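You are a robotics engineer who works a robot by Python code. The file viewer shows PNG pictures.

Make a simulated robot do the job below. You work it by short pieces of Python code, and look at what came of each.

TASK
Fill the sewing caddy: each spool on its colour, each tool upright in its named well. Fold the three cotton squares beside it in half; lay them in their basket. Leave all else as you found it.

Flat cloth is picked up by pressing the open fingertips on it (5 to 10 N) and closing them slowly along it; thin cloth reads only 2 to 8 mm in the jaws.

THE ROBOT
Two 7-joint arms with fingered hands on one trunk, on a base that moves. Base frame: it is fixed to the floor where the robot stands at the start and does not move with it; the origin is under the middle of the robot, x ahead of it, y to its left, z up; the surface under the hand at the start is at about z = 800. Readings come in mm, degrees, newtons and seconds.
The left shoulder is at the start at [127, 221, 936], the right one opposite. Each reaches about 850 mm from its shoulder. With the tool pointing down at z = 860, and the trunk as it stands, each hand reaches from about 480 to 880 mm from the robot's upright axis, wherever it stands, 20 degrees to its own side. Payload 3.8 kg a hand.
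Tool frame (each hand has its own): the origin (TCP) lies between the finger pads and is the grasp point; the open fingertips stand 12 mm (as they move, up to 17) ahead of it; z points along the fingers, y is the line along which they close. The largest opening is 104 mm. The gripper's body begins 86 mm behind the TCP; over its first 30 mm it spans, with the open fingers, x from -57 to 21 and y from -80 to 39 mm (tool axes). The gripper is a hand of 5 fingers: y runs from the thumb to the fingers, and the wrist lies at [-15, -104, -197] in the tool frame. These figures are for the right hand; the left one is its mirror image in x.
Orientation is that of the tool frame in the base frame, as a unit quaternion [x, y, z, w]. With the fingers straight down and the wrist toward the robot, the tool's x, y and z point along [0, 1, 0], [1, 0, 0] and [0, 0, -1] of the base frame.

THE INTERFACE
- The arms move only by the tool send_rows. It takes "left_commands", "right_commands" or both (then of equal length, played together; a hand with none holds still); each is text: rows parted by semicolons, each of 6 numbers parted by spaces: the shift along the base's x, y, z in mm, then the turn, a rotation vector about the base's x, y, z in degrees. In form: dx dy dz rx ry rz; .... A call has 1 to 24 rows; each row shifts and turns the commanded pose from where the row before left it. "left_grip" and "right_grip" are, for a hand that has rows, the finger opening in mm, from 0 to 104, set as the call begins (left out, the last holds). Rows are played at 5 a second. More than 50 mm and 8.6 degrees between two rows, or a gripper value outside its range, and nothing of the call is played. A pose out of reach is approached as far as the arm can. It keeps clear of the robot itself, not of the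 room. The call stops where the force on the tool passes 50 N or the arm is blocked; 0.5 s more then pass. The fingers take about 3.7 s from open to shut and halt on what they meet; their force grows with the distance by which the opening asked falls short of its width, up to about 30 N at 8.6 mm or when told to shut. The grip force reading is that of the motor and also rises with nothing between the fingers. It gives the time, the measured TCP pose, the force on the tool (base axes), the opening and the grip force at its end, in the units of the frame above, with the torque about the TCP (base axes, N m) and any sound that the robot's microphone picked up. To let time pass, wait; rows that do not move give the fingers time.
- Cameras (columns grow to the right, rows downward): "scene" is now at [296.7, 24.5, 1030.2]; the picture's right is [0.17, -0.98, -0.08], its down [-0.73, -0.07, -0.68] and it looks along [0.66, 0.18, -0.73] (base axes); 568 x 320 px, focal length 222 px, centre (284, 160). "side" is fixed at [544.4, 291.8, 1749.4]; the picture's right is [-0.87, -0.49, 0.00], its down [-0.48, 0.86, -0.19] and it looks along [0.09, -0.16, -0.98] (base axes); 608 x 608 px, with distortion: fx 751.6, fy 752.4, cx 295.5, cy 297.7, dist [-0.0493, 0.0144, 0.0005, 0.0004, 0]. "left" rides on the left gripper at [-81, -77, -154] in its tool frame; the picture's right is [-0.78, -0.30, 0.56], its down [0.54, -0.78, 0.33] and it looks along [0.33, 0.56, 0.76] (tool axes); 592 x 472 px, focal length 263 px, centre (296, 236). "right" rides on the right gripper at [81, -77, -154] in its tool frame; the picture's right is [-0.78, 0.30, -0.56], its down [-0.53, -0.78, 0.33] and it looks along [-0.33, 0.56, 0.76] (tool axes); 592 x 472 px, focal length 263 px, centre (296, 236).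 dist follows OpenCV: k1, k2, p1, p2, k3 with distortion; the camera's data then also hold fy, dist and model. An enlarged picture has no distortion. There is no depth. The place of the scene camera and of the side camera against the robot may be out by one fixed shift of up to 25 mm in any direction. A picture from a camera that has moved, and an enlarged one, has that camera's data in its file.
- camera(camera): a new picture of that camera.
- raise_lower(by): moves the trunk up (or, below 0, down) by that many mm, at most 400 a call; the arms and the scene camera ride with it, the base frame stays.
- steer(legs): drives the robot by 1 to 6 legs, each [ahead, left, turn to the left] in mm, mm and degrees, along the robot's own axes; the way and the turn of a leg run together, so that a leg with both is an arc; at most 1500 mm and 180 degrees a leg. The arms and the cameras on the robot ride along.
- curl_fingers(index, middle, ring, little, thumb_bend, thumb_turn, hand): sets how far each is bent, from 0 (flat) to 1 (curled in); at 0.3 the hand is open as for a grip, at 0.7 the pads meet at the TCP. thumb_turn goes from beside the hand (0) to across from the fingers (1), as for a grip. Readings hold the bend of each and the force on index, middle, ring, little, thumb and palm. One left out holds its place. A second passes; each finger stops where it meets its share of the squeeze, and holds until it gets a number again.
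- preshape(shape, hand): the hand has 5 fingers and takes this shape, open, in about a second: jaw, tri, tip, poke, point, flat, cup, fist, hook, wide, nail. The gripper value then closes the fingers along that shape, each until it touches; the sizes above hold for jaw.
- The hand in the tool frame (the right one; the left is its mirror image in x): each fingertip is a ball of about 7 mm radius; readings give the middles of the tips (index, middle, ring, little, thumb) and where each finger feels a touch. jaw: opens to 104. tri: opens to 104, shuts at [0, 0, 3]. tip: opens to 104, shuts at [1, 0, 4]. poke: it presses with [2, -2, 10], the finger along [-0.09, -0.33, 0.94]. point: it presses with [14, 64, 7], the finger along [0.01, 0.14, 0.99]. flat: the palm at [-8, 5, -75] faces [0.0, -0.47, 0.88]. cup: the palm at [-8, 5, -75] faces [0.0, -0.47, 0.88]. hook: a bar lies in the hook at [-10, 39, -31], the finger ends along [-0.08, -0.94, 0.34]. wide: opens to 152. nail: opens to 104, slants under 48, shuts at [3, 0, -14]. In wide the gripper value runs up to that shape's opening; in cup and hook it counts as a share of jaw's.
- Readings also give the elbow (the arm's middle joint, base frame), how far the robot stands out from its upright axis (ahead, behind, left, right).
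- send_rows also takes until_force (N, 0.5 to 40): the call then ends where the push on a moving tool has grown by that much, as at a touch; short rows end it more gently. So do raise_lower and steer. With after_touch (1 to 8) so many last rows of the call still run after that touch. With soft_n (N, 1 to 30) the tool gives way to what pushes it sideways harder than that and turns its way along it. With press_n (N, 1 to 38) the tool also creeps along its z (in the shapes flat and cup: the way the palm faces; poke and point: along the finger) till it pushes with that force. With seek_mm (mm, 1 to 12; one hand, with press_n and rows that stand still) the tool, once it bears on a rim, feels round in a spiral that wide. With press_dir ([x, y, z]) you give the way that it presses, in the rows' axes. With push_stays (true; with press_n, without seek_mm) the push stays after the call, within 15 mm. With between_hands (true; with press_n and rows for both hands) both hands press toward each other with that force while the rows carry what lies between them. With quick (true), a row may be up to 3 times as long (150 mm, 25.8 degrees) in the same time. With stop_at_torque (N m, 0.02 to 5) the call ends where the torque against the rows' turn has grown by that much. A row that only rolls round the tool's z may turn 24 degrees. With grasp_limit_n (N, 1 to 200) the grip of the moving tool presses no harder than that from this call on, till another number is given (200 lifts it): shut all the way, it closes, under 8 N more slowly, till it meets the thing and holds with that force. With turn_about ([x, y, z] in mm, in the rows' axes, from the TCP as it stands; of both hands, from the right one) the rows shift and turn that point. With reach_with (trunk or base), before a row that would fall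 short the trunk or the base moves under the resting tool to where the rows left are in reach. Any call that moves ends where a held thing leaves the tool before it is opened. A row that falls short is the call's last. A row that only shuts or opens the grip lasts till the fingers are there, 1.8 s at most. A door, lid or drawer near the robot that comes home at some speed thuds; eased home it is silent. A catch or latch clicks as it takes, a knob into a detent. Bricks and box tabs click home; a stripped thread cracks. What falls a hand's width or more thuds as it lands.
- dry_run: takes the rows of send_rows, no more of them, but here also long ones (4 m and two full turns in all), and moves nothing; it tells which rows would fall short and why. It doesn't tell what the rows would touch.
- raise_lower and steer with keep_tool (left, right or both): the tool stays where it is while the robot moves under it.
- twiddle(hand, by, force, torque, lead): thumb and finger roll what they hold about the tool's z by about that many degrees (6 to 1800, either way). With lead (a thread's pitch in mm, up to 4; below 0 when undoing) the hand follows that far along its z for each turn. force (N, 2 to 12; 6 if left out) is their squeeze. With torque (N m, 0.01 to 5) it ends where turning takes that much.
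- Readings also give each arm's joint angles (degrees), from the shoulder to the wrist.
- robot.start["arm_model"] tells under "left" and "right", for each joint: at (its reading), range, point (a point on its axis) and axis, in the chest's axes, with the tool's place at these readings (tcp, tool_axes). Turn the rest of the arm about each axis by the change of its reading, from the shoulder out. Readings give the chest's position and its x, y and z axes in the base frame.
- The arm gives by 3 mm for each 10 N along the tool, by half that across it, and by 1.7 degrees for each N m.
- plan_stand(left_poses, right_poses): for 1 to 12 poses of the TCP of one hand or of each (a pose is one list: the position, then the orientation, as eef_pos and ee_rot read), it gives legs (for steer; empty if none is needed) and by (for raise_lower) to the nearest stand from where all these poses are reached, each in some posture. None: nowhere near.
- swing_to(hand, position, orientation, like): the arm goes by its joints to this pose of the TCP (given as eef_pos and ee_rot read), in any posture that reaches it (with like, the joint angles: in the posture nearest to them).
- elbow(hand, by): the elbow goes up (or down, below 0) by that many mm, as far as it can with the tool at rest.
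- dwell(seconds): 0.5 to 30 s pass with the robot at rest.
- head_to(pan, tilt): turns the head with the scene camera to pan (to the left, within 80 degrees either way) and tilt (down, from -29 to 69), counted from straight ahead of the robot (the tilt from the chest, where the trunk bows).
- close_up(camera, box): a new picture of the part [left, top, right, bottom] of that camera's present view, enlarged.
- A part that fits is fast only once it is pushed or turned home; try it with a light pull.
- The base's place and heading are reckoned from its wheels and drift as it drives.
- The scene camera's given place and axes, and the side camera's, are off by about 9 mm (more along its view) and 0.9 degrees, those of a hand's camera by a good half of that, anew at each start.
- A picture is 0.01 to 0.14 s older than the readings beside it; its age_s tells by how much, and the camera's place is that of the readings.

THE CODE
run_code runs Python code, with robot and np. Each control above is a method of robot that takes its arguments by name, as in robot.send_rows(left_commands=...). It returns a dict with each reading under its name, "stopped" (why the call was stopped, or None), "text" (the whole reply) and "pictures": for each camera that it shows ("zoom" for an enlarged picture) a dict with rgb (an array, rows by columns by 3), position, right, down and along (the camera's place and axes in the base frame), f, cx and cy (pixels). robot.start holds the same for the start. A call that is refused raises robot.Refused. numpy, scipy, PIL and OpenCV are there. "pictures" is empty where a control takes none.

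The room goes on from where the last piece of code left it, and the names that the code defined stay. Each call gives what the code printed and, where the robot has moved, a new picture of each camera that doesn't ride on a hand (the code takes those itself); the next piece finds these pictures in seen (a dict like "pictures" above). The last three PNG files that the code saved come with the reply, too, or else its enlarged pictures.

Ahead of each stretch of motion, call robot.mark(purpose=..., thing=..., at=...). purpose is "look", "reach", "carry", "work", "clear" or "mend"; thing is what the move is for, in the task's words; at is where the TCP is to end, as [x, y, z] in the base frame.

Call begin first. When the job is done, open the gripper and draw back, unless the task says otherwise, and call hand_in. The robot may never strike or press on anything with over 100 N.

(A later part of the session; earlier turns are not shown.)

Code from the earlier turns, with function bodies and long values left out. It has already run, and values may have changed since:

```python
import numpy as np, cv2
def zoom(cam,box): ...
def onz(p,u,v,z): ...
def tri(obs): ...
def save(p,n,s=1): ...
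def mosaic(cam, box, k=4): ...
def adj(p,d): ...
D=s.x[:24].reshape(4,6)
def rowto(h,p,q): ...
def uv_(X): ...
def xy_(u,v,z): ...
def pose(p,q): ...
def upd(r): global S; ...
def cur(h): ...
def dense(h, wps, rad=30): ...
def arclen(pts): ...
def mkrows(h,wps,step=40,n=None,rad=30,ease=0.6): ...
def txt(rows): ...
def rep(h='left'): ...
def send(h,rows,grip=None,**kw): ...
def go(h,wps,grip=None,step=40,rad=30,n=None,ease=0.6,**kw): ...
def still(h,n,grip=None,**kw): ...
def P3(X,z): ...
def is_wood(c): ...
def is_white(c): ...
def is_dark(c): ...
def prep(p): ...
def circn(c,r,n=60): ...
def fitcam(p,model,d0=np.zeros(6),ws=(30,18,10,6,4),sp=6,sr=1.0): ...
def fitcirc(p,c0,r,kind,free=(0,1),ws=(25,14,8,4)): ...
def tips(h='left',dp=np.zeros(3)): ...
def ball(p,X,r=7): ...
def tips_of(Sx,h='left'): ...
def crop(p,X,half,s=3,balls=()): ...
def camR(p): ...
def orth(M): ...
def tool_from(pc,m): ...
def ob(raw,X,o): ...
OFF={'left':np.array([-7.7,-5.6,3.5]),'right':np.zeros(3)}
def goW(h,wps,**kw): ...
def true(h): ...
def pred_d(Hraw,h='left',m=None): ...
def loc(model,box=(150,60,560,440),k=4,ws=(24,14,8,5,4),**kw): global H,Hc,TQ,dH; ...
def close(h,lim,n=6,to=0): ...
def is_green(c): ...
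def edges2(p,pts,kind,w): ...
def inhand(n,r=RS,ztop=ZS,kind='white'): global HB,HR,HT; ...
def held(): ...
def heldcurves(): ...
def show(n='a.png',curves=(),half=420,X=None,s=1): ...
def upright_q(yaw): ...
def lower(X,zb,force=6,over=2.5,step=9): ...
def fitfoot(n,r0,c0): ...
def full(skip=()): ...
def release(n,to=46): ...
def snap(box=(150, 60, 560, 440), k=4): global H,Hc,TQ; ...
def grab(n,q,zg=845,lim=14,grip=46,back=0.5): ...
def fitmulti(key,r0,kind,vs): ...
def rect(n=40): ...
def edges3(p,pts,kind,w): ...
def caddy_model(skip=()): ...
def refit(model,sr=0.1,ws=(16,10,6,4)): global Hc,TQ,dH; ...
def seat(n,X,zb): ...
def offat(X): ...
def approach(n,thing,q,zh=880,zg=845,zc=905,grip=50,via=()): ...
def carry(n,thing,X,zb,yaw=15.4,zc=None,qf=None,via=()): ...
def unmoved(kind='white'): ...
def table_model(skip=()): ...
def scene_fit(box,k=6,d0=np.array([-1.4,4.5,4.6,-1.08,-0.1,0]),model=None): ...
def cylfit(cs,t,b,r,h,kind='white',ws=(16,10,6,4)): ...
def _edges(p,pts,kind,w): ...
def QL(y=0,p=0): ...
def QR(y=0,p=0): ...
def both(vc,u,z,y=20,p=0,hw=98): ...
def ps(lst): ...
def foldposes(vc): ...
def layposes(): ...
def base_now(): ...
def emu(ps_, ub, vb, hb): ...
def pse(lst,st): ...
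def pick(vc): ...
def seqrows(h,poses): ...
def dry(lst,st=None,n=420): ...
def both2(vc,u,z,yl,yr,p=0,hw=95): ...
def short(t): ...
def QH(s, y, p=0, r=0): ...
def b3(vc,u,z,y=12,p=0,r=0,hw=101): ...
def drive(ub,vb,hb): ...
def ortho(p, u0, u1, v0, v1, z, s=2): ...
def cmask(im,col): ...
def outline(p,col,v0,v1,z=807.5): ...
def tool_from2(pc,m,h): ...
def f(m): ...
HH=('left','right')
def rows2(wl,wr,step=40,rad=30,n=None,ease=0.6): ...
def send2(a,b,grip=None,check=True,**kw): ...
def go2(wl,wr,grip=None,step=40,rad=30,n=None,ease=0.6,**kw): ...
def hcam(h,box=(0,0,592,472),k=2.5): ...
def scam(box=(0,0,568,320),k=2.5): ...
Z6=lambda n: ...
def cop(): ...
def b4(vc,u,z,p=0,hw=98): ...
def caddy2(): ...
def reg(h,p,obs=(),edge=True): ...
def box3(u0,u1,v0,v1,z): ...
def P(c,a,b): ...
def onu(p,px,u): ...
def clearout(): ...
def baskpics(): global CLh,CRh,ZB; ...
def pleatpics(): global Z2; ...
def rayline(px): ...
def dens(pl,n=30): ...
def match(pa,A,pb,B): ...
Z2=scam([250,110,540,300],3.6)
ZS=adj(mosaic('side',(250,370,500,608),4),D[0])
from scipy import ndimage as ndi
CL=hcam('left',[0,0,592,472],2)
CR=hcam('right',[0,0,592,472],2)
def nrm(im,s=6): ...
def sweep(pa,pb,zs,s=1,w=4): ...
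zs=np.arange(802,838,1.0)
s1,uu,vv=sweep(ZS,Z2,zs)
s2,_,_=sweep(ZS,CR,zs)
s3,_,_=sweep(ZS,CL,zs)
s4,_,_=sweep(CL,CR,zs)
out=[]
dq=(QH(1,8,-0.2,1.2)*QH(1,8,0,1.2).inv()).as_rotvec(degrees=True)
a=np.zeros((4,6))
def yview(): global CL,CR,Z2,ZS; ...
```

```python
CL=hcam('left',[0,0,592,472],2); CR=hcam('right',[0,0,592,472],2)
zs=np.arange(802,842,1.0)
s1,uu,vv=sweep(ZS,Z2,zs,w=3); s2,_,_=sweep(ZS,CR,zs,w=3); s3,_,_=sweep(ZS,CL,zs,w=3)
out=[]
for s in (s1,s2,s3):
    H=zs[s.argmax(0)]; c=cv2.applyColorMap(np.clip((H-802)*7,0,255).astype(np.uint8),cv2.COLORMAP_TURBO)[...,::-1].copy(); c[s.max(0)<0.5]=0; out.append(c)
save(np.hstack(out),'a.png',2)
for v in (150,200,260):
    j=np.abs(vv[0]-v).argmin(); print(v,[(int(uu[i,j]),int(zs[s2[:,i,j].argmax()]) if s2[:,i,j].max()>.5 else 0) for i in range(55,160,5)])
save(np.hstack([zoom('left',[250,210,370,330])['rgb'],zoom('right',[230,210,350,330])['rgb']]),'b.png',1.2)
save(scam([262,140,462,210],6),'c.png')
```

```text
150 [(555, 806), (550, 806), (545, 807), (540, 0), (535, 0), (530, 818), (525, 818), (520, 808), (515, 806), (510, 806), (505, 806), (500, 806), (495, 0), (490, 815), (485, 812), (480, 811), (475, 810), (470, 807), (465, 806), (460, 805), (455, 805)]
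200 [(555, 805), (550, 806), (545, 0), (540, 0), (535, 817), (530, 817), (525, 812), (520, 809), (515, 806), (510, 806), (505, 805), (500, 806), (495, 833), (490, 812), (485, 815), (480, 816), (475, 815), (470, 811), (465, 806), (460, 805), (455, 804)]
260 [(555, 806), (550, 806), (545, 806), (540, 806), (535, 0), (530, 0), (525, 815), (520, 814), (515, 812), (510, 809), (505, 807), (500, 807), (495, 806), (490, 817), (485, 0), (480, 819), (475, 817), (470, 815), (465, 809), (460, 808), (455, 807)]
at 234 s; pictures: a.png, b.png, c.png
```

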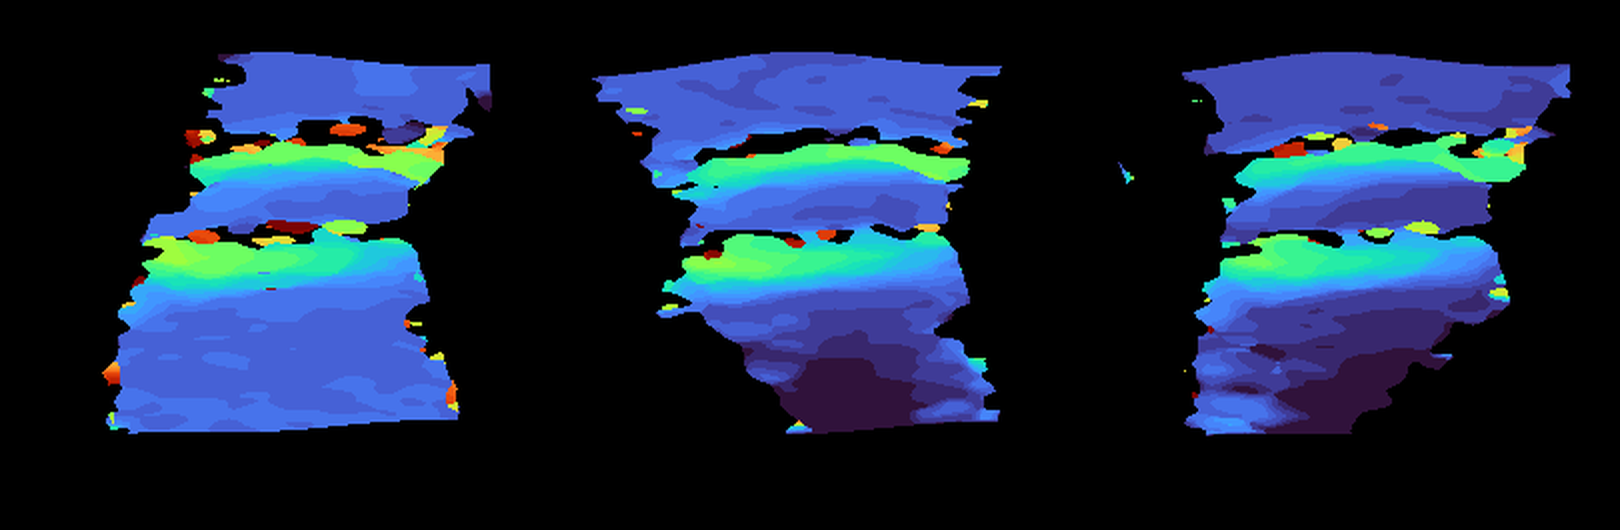

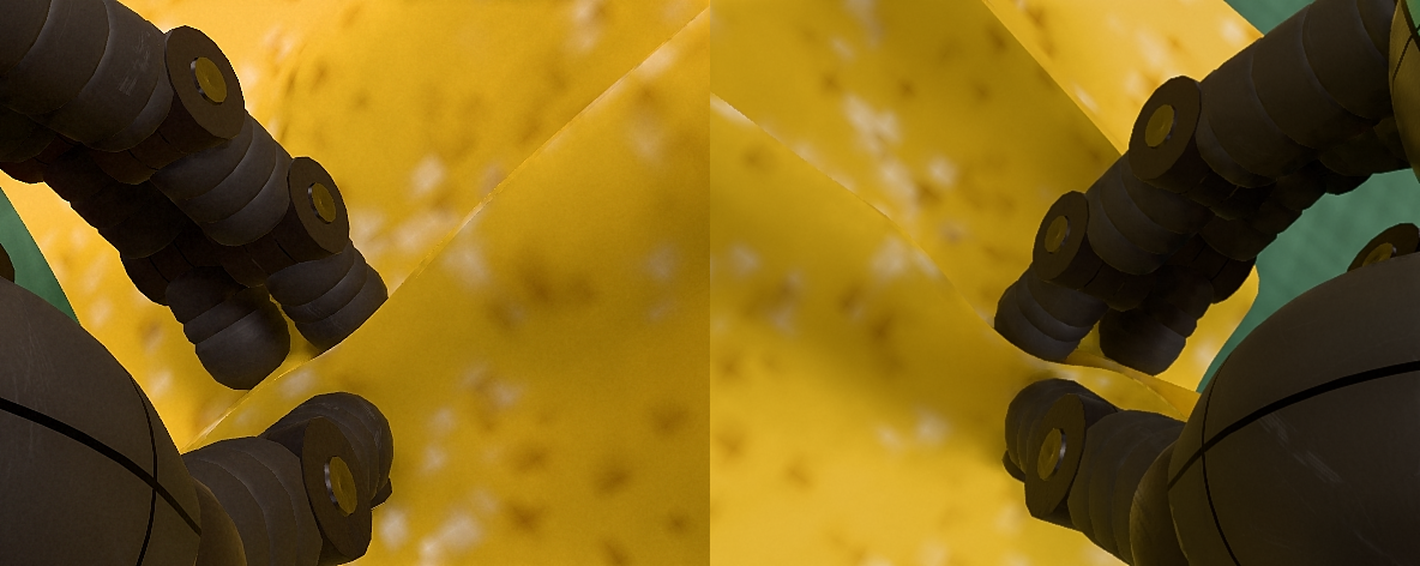

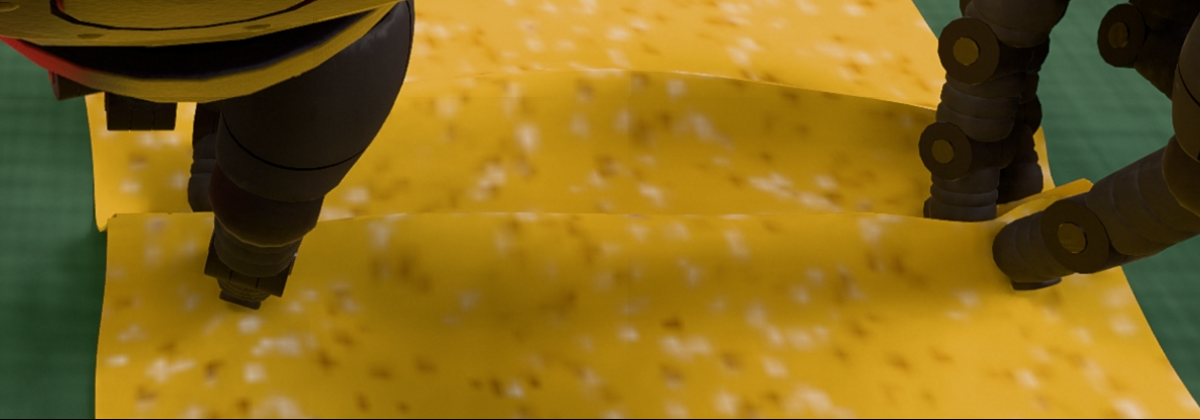

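```python
r=send2(Z6(4),Z6(4),grip=0,check=False,press_n=7,grasp_limit_n=25); cop()
for h in HH: print(h,np.round([uv_(t) for t in tips(h,OFF[h])[[0,1,4]]],1).tolist())
save(np.hstack([zoom('left',[250,210,370,330])['rgb'],zoom('right',[230,210,350,330])['rgb']]),'c.png',1.2)
pl,pr=uv_(true('left')),uv_(true('right'))
robot.mark(purpose='work',thing='yellow cotton square',at=list(xy_(484,291,852)-OFF['left']))
r=go2([(xy_(pl[0],pl[1],826),None),(xy_(484,291,852),None)],[(xy_(pr[0],pr[1],828),None),(xy_(486,108,852),None)],n=5,ease=0.4,rad=5)
pleatpics()
```

```text
left t 235.5 pos [391.8, 415.6, 809.6] F [-0.1, -3.9, 7.9] w 1.1 ff [2.4, 0.0, 0.0, 0.1, 0.0, 0.0] stop None
right t 235.5 pos [446.0, 246.3, 809.6] F [1.1, 0.3, 8.3] w 2.4 ff [0.0, 0.0, 0.0, 0.0, 0.0, 0.1] stop None
uv [480.3 290.3 814.4] [487.5 109.  818.7]
left F [-0.1 -3.9  7.9] bears at [  2.7 -13.9] [[-8.3, 8.3, 12.2], None, None, None, None]
right F [1.1 0.3 8.3] bears at [7.9 1.6] 
left [[484.2, 278.4, 811.0], [482.4, 299.7, 814.1], [475.2, 288.4, 813.4]]
right [[490.7, 117.5, 815.3], [497.5, 101.0, 816.2], [480.5, 107.1, 816.3]]
left t 237.8 pos [395.9, 417.7, 843.5] F [0.3, -1.0, 0.4] w 0.0 ff [0.0, 0.1, 0.0, 0.0, 0.1, 0.0] stop None
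right t 237.8 pos [444.3, 245.3, 839.1] F [-0.2, 1.0, -0.2] w 0.4 ff [0.0, 0.0, 0.0, 0.0, 0.1, 0.0] stop None
uv [484.8 291.2 848.3] [485.6 108.5 848.2]
at 238 s; pictures: scene, side, c.png, a.png, b.png
```

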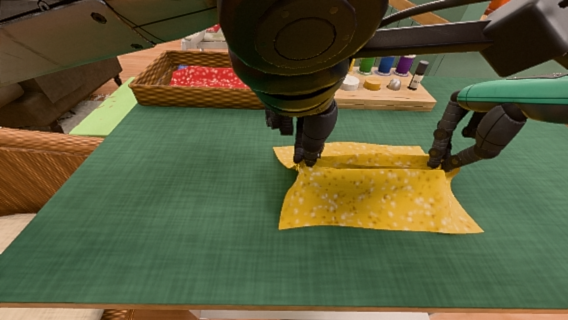

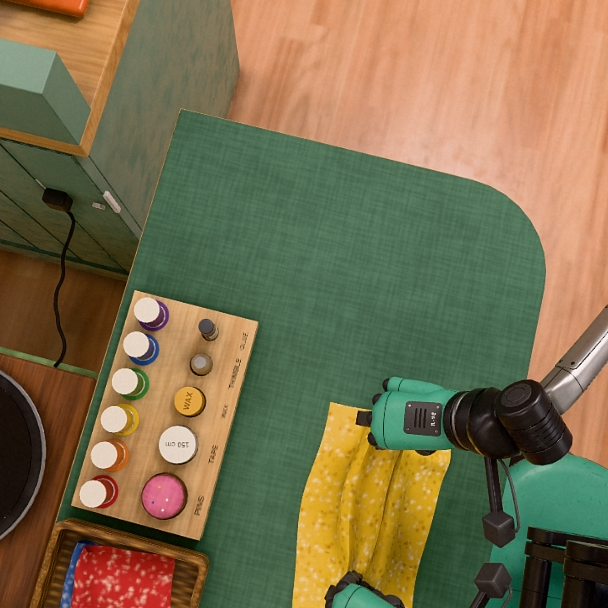

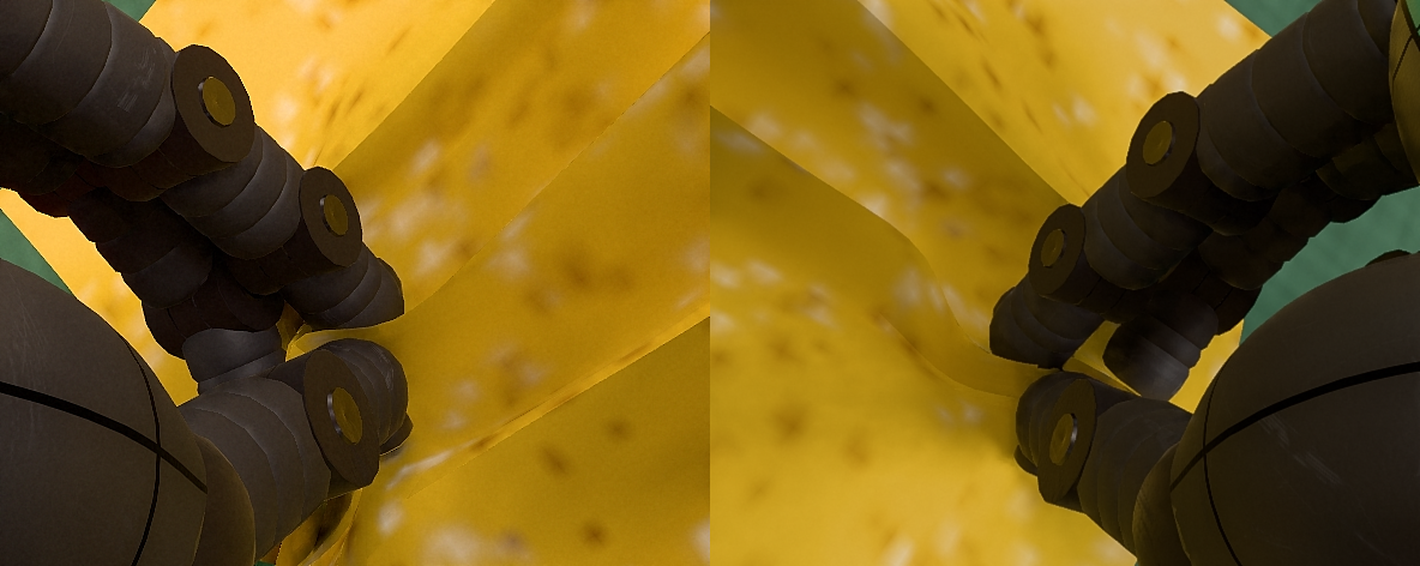

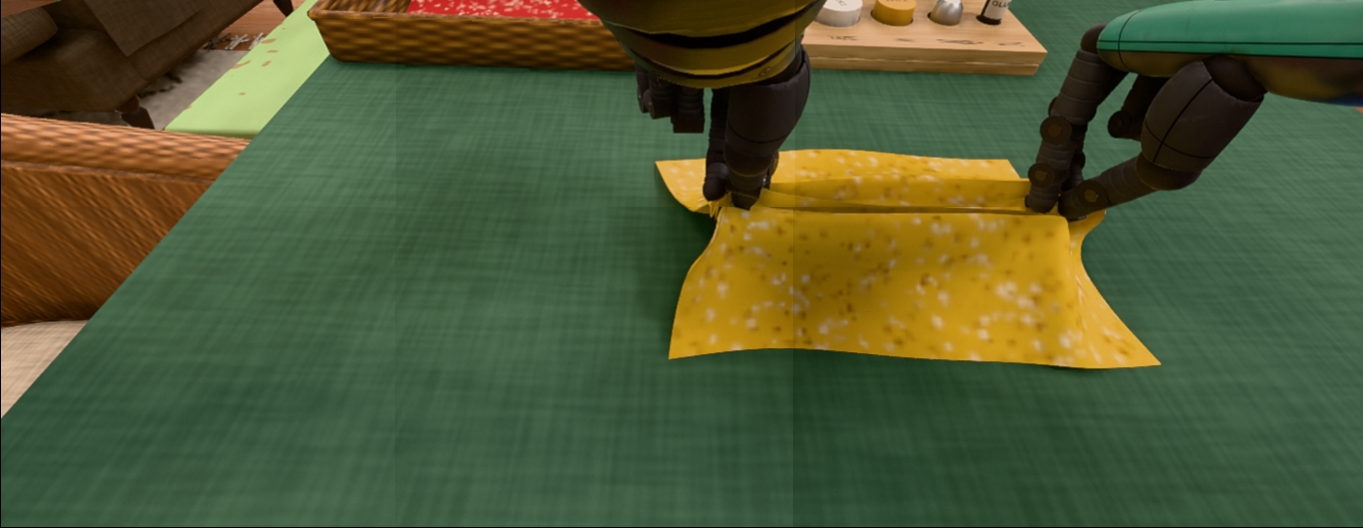

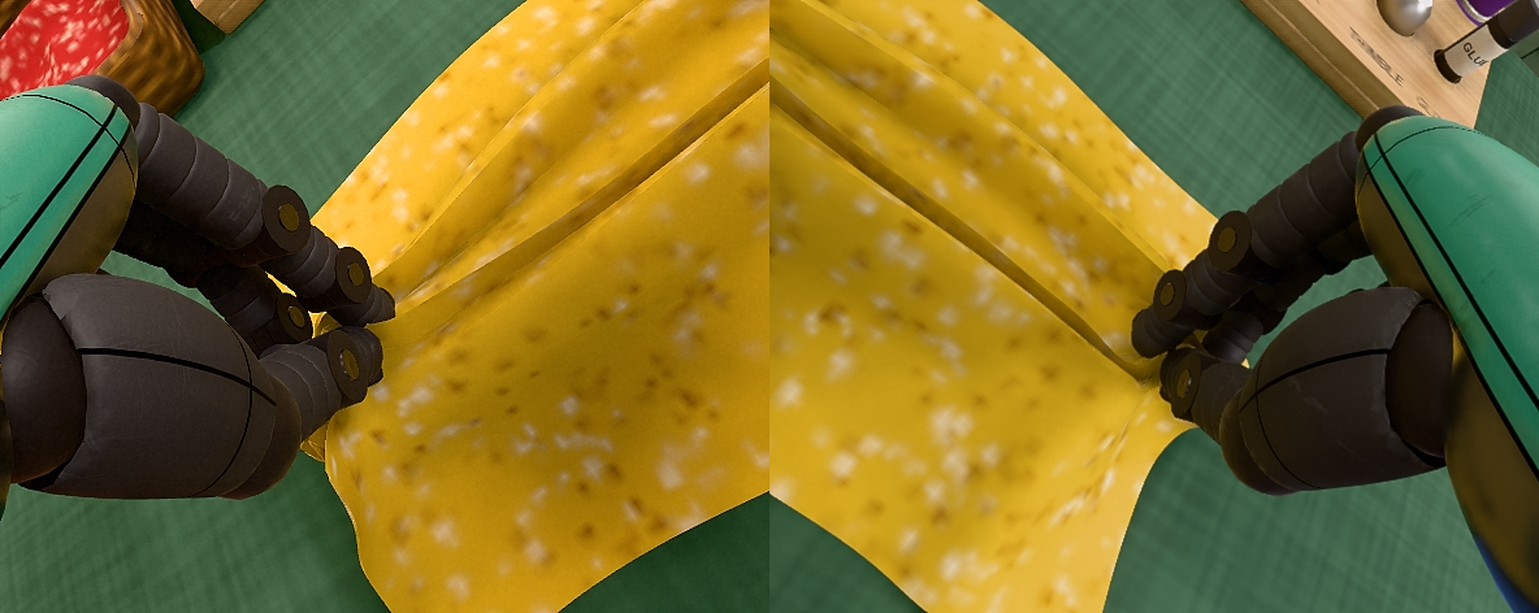

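```python
robot.mark(purpose='work',thing='yellow cotton square',at=list(xy_(530,370,968)-OFF['left']))
qL,qR=QH(1,8,3,4),QH(-1,8,3,4)
r=go2([(xy_(484,291,950),None),(xy_(530,370,968),qL)],[(xy_(485,108,950),None),(xy_(530,186,968),qR)],n=10,rad=20,ease=0.4)
Z2=scam([100,0,500,260],2.8); save(Z2,'a.png'); CL=hcam('left',[200,60,592,472],1.8); CR=hcam('right',[0,60,392,472],1.8); save(np.hstack([CL['rgb'],CR['rgb']]),'b.png')
ZS=adj(mosaic('side',(200,380,480,608),3.5),D[0]); save(ZS,'c.png')
```

```text
left t 240.8 pos [418.8, 506.1, 961.8] F [0.2, -1.6, 1.0] w 0.0 ff [0.0, 0.0, 0.0, 0.0, 0.1, 0.0] stop None
right t 240.8 pos [467.4, 332.0, 958.4] F [-0.5, 1.8, -0.1] w 0.2 ff [0.1, 0.0, 0.1, 0.0, 0.1, 0.0] stop None
uv [530.3 370.4 966.6] [530.9 186.  967.5]
at 242 s; pictures: scene, side, a.png, b.png, c.png
```

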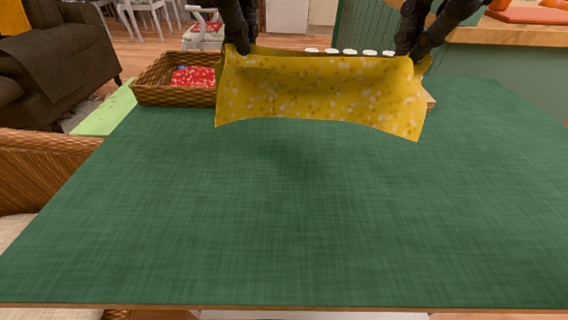

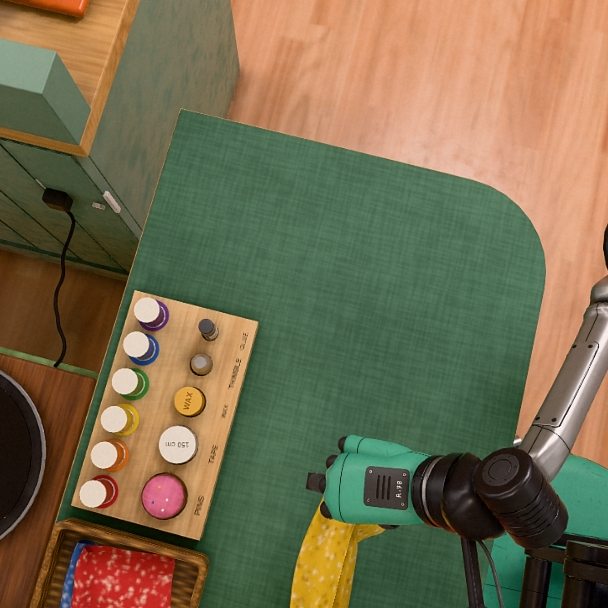

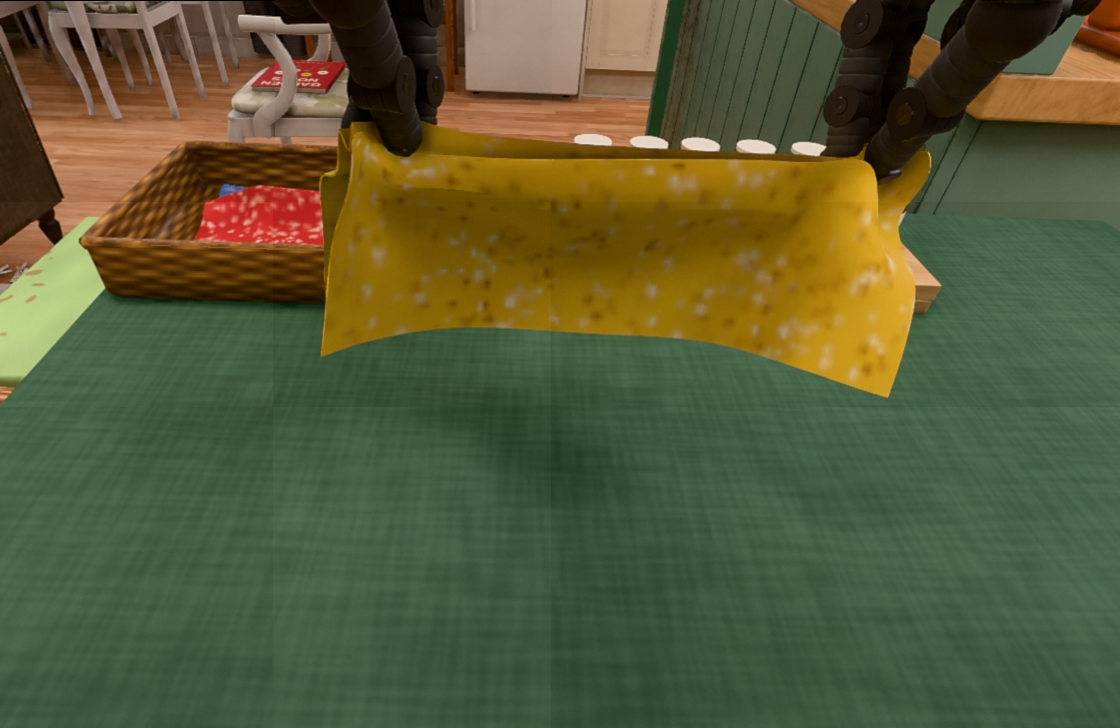

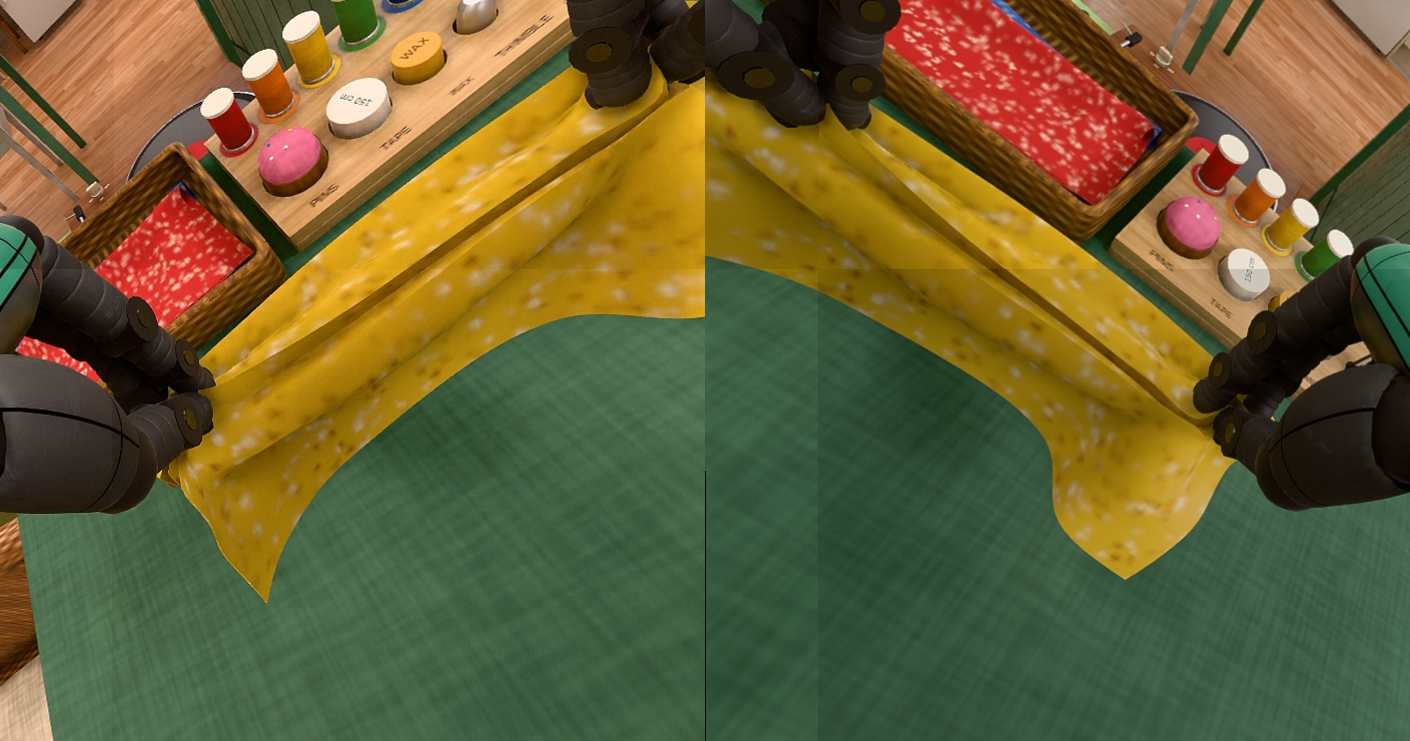

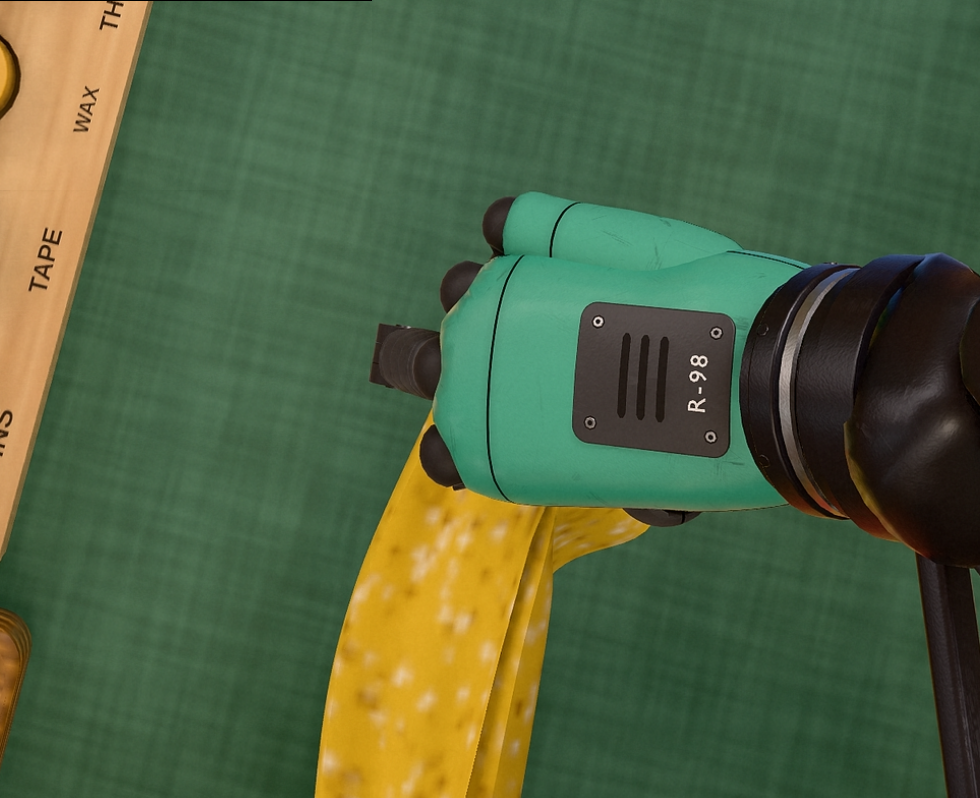

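```python
X,e=tri([(Z2,322,356),(CL,267,602)]); print('near left',uv_(X),e)
X,e=tri([(Z2,889,397),(CR,1125-705,578)]); print('near right',uv_(X),e)
robot.mark(purpose='carry',thing='yellow cotton square',at=list(xy_(632,536,955)-OFF['left']))
r=go2([(xy_(580,470,965),None),(xy_(632,536,955),None)],[(xy_(580,286,965),None),(xy_(632,352,955),None)],n=8,rad=50,ease=0.5)
ZB=scam([100,0,320,130],5); save(ZB,'a.png'); CL=hcam('left',[200,60,592,472],1.8); CR=hcam('right',[0,60,392,472],1.8); save(np.hstack([CL['rgb'],CR['rgb']]),'b.png')
```

```text
near left [475.3 393.5 903.2] [0.46272952285604874, 0.46272952285612917]
near right [476.7 169.4 890.2] [0.26070625163509803, 0.2607062516350651]
left t 244.5 pos [472.2, 691.9, 950.5] F [0.7, -1.0, 0.2] w 0.0 ff [0.1, 0.1, 0.0, 0.1, 0.0, 0.0] stop None
right t 244.5 pos [520.7, 518.4, 947.0] F [-0.3, 1.6, -0.2] w 0.2 ff [0.0, 0.0, 0.0, 0.0, 0.0, 0.0] stop None
uv [631.1 535.3 955.3] [631.8 351.5 956.1]
at 245 s; pictures: scene, side, a.png, b.png
```

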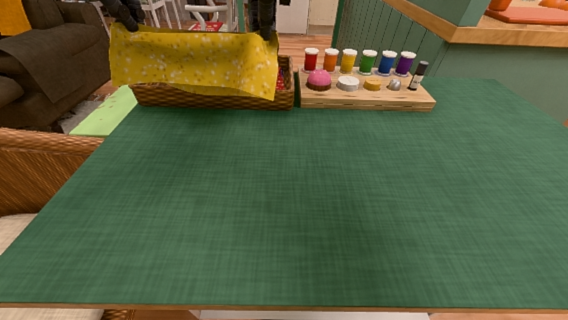

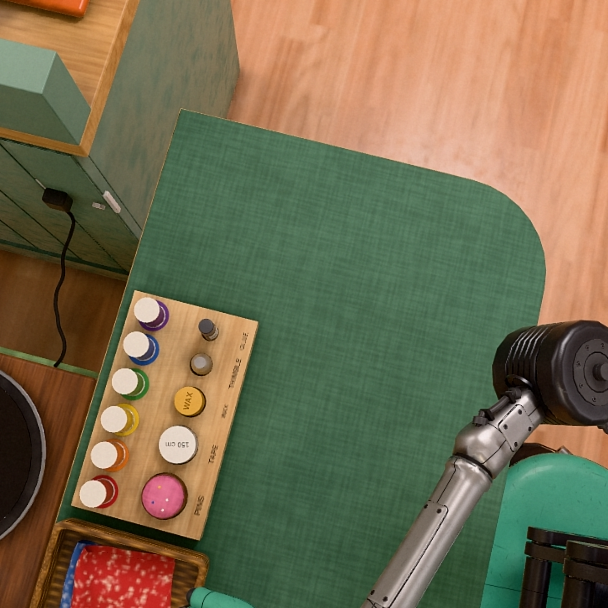

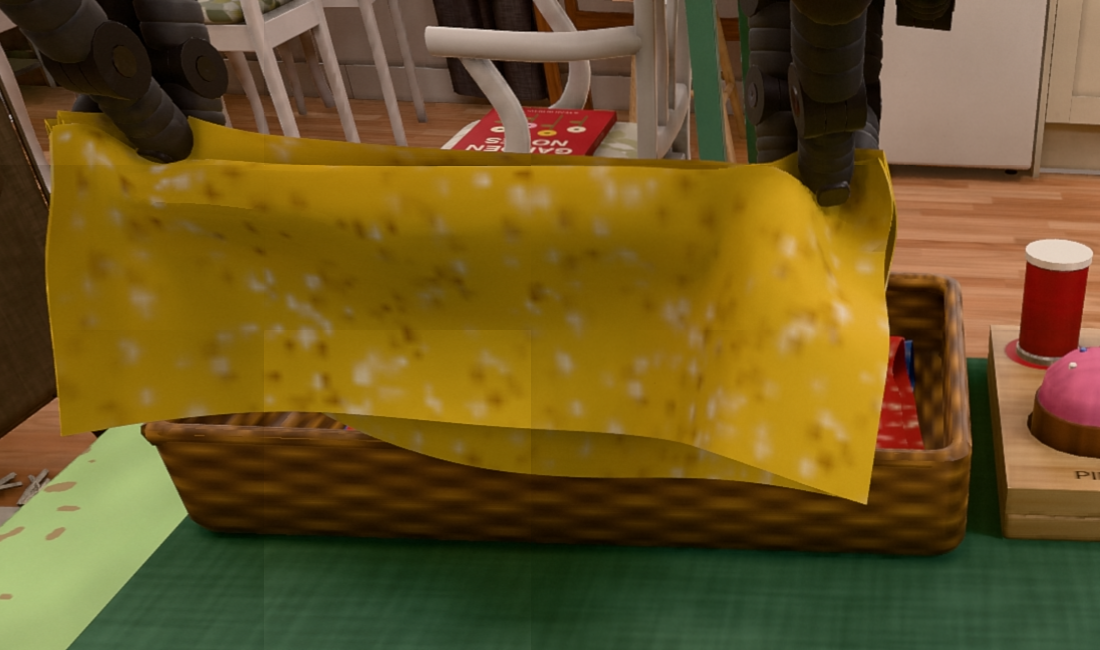

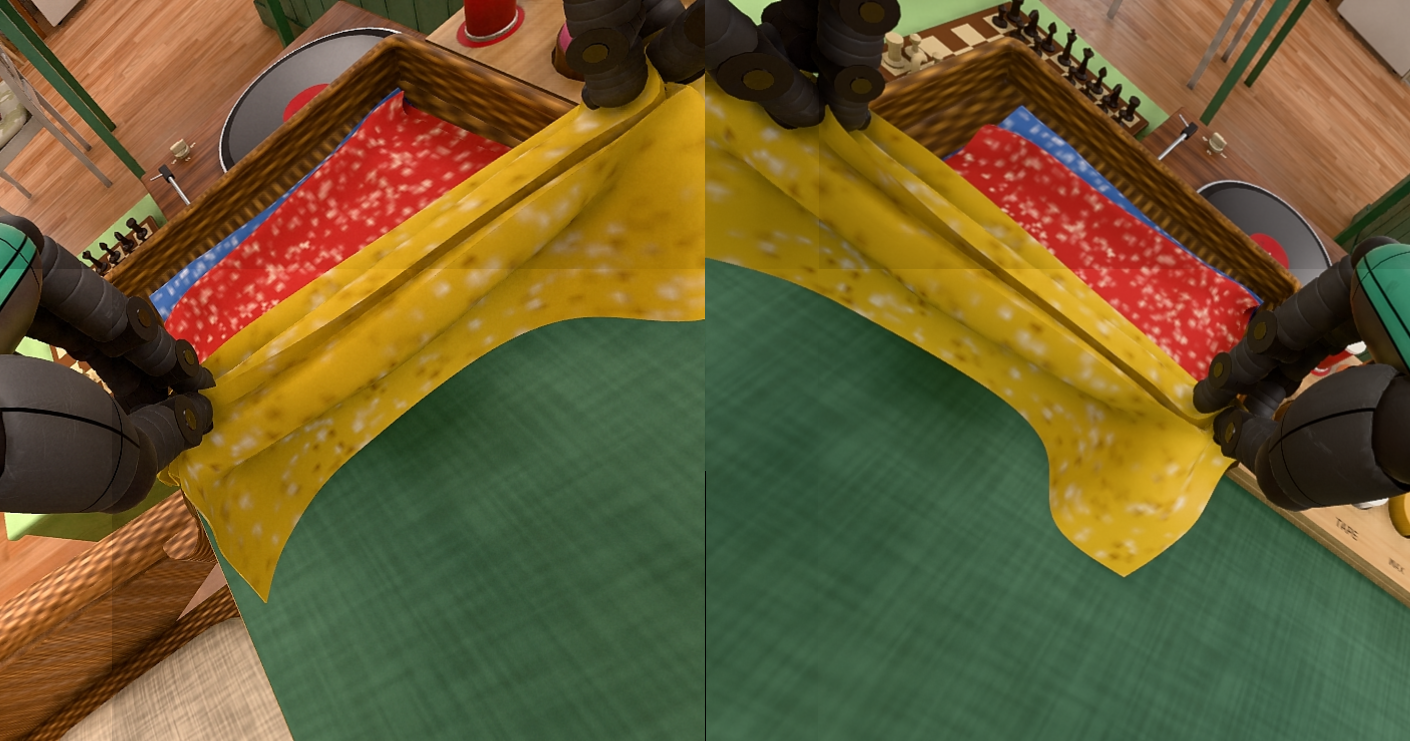

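```python
for px in [(335,415),(440,458),(550,475),(700,478),(830,495)]: print(px,[onu(ZB,px,u)[1:].round() for u in (635,650,665)])
nS=[(62,435),(200,415),(330,412),(480,424),(620,433),(700,447),(866,503)]
nL=[(267,602),(285,535),(325,480),(430,395),(520,335),(590,316),(700,321)]
print(match(CL,nL,ZB,nS))
for p_ in (-12,-6,0):
    a,b=rows2([(xy_(700,536,895),None),(xy_(757,536,852),QH(1,8,p_,4)),(xy_(790,536,852),None)],[(xy_(700,352,895),None),(xy_(765,352,852),QH(-1,8,p_,4)),(xy_(795,352,852),None)],n=12)
    print(p_,robot.dry_run(left_commands=txt(a),right_commands=txt(b))['text'][:200])
for h in HH: print(h,np.round([uv_(t)-uv_(true(h)) for t in tips(h,OFF[h])],1).tolist())
```

```text
(335, 415) [array([513., 869.]), array([521., 862.]), array([529., 854.])]
(440, 458) [array([482., 855.]), array([489., 847.]), array([496., 839.])]
(550, 475) [array([446., 850.]), array([451., 842.]), array([456., 833.])]
(700, 478) [array([394., 851.]), array([397., 843.]), array([400., 834.])]
(830, 495) [array([350., 846.]), array([351., 838.]), array([352., 829.])]
[[576.4 559.4 890.4   0.1]
 [594.4 540.5 886.7   0.1]
 [604.6 513.6 884.8   0.2]
 [610.9 457.4 880.5   0.1]
 [611.7 414.9 878.6   0.2]
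 [602.5 394.1 880.9   0. ]
 [579.9 379.4 890.8   0.2]]
-12 left hand would fall short: row 10, 11, 12 (row 10: the arm is stretched; short by 4.0 mm and 0.0 degrees; no clear posture reaches the last pose from here; it does with the base 100.0 mm ahead and 0.
-6 left hand would fall short: row 12 (row 12: the arm is stretched; short by 4.0 mm and 0.0 degrees; the last pose is in reach with the trunk moved by -50.0 mm; with reach_with the robot looks for a pla
0 every row is in reach
left fingertips at the last pose, as now bent (base frame): [[635.0, 727.0, 842.0], [620.0, 744.0, 848.0], [616.0, 763.0, 912.0], [615.0, 776.0, 915.0], [624.0, 730.0, 847.0]]
ri
left [[7.9, -9.8, -4.3], [-2.8, 9.5, 0.2], [-5.0, 30.2, 63.9], [-3.5, 42.6, 66.7], [-2.7, -4.0, -1.0]]
right [[0.4, 10.9, -3.2], [10.6, -9.1, -3.4], [-5.0, -29.4, 62.4], [-3.8, -42.6, 67.4], [-3.9, -2.2, -1.9]]
at 245 s; pictures: scene, side
```

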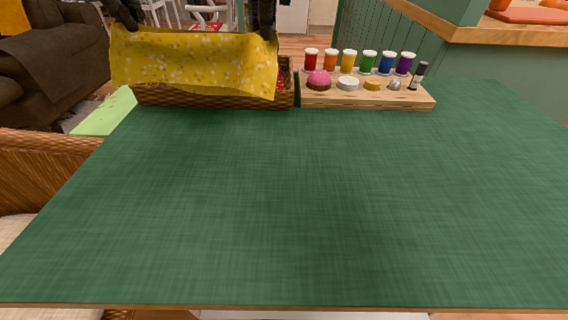

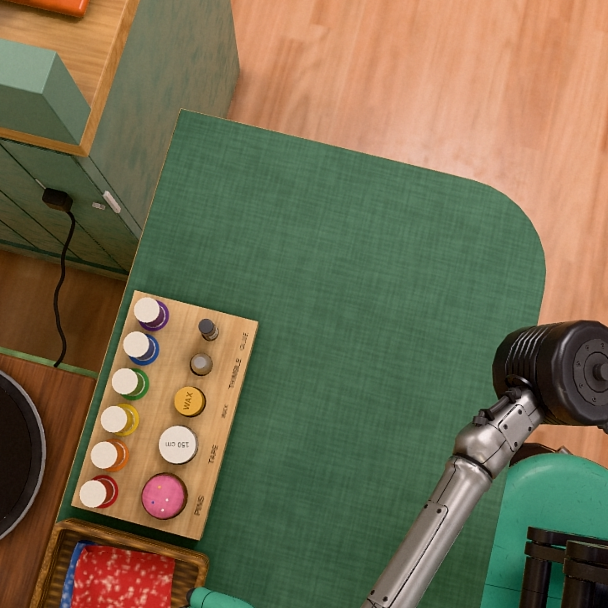

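```python
qL,qR=QH(1,8,-3,4),QH(-1,8,-3,4)
VL,VR=535,351
robot.mark(purpose='carry',thing='yellow cotton square',at=list(xy_(758,VL,853)-OFF['left']))
r=go2([(xy_(600,VL,928),None),(xy_(608,VL,898),None),(xy_(700,VL,890),None),(xy_(758,VL,853),qL)],[(xy_(600,VR,930),None),(xy_(608,VR,903),None),(xy_(702,VR,893),None),(xy_(764,VR,853),qR)],n=16,rad=20,ease=0.3)
ZB=scam([130,0,310,110],6); save(ZB,'a.png')
CLh=hcam('left',[200,60,592,472],2.4); save(CLh,'b.png')
CRh=hcam('right',[0,60,392,472],2.4); save(CRh,'c.png')
```

```text
left t 248.4 pos [594.8, 725.0, 847.9] F [0.9, -1.3, 0.7] w 0.0 ff [0.1, 0.0, 0.0, 0.0, 0.0, 0.0] stop None
right t 248.4 pos [647.7, 553.1, 843.3] F [-0.4, 1.6, -0.1] w 0.2 ff [0.0, 0.0, 0.0, 0.0, 0.1, 0.0] stop None
uv [758.1 534.7 852.7] [763.4 351.3 852.4]
at 248 s; pictures: scene, side, a.png, b.png, c.png
```

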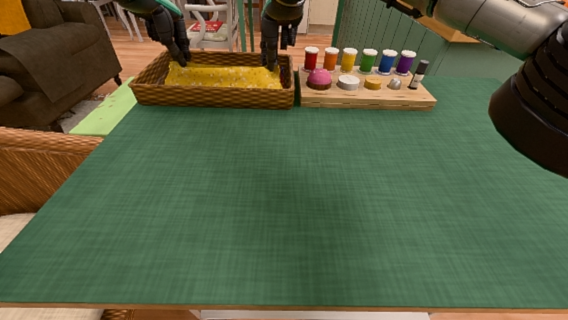

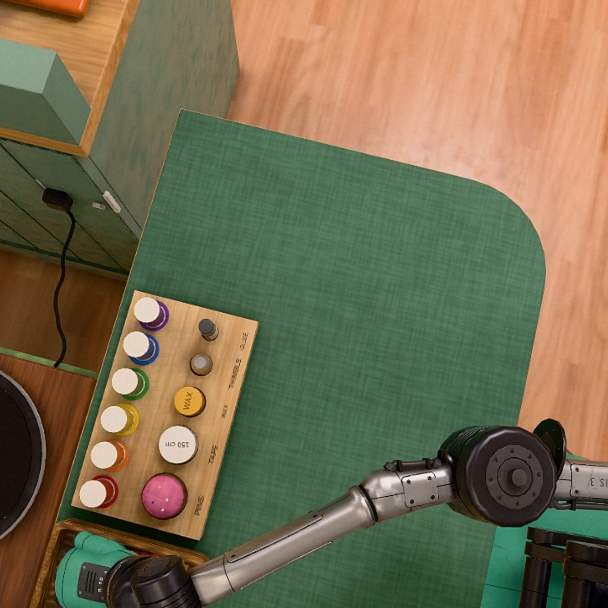

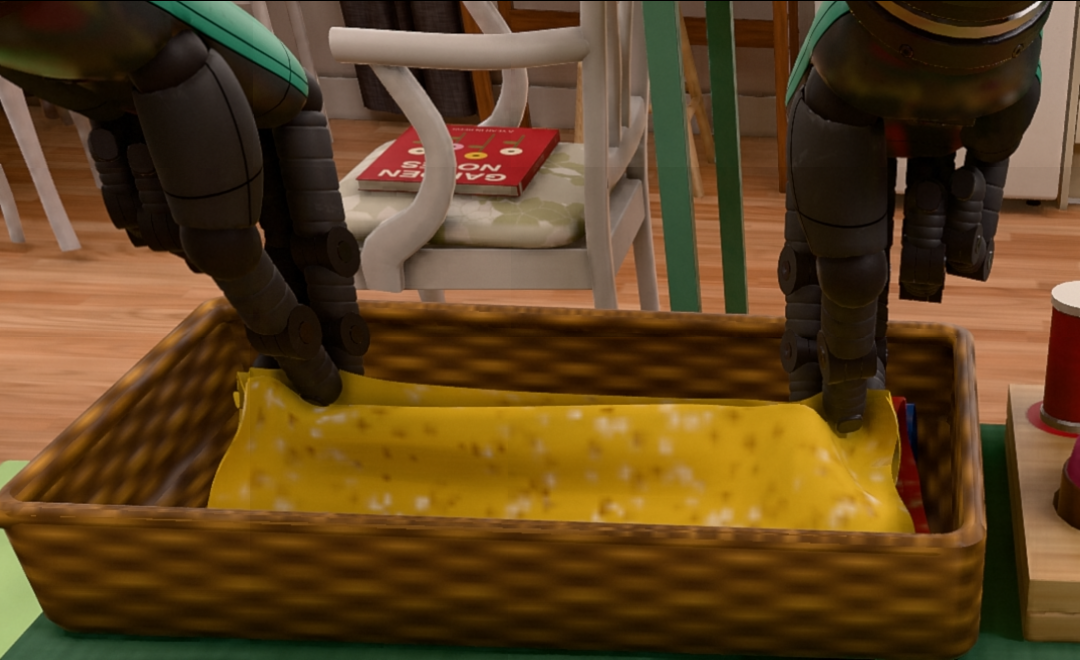

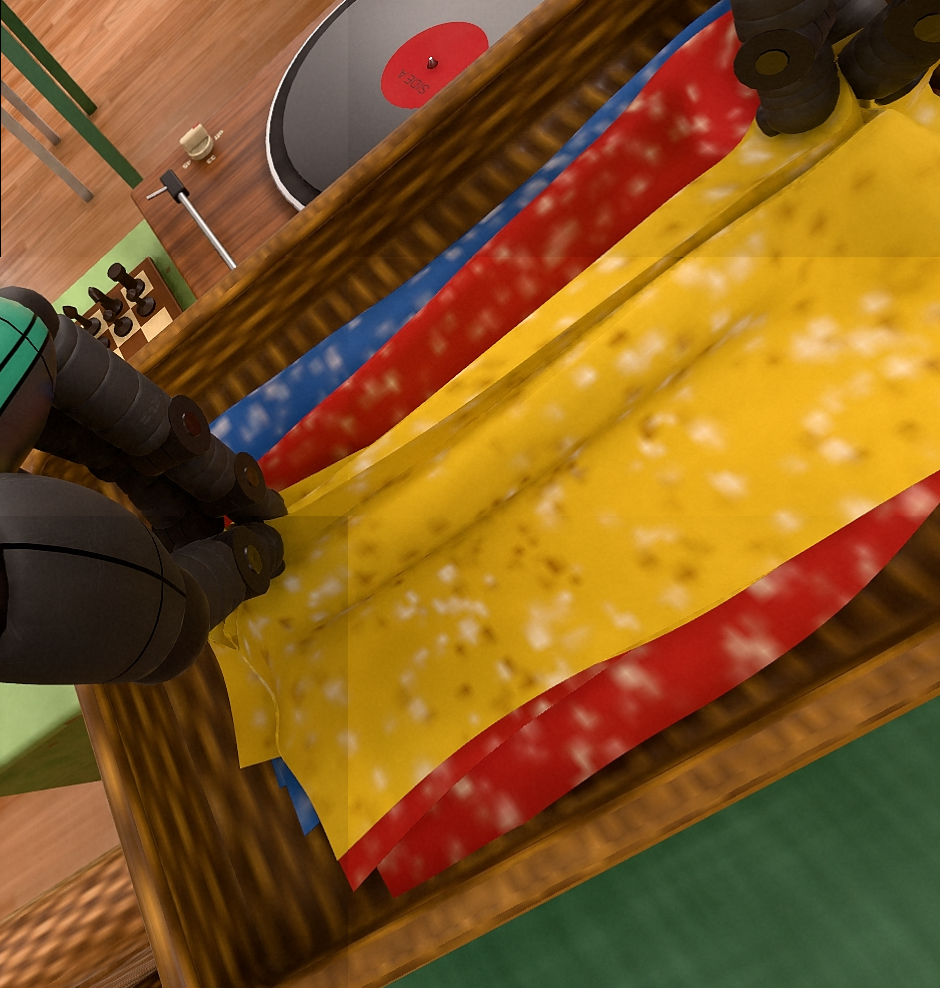

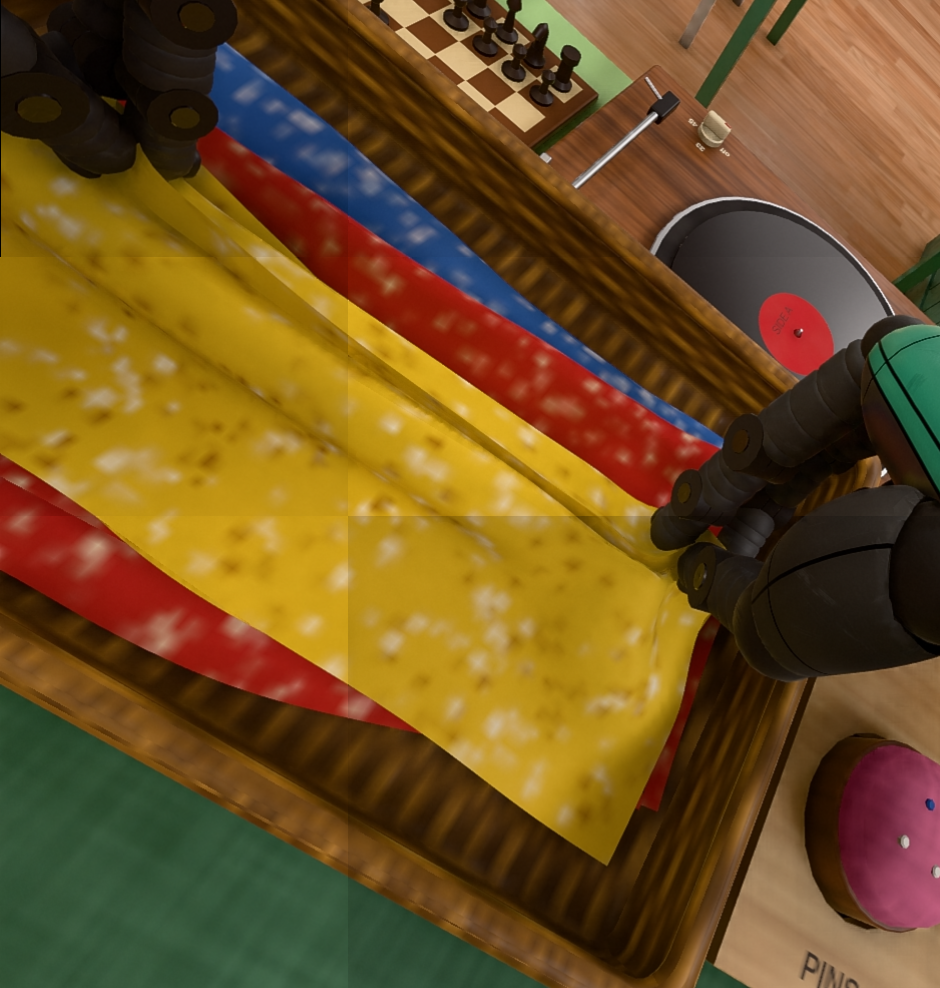

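```python
print('low L',uv_(onz(CLh,241,768,822)),'top L',uv_(onz(CLh,339,860,824)),'top mid',uv_(onz(CLh,720,602,824)),'top R',uv_(onz(CRh,608,865,823)))
robot.mark(purpose='clear',thing='yellow cotton square',at=list(xy_(785,VL,865)-OFF['left']))
r=send2(Z6(1),Z6(1),grip=22,check=False)
ZB=scam([130,0,310,110],6); save(ZB,'a.png')
CLh=hcam('left',[200,60,592,472],2.4); save(CLh,'b.png')
CRh=hcam('right',[0,60,392,472],2.4); save(CRh,'c.png')
```

```text
low L [717.8 574.9 822. ] top L [686.9 558.6 824. ] top mid [691.8 448.7 824. ] top R [686.4 322.7 823. ]
left t 250.5 pos [595.1, 726.2, 849.0] F [0.5, 0.0, 0.0] w 22.0 ff [0.0, 0.0, 0.0, 0.0, 0.1, 0.0] stop None
right t 250.5 pos [647.8, 552.7, 843.5] F [0.1, -0.1, 0.0] w 22.4 ff [0.0, 0.1, 0.0, 0.1, 0.0, 0.0] stop None
uv [758.7 535.8 853.8] [763.4 350.9 852.6]
at 250 s; pictures: scene, side, a.png, b.png, c.png
```

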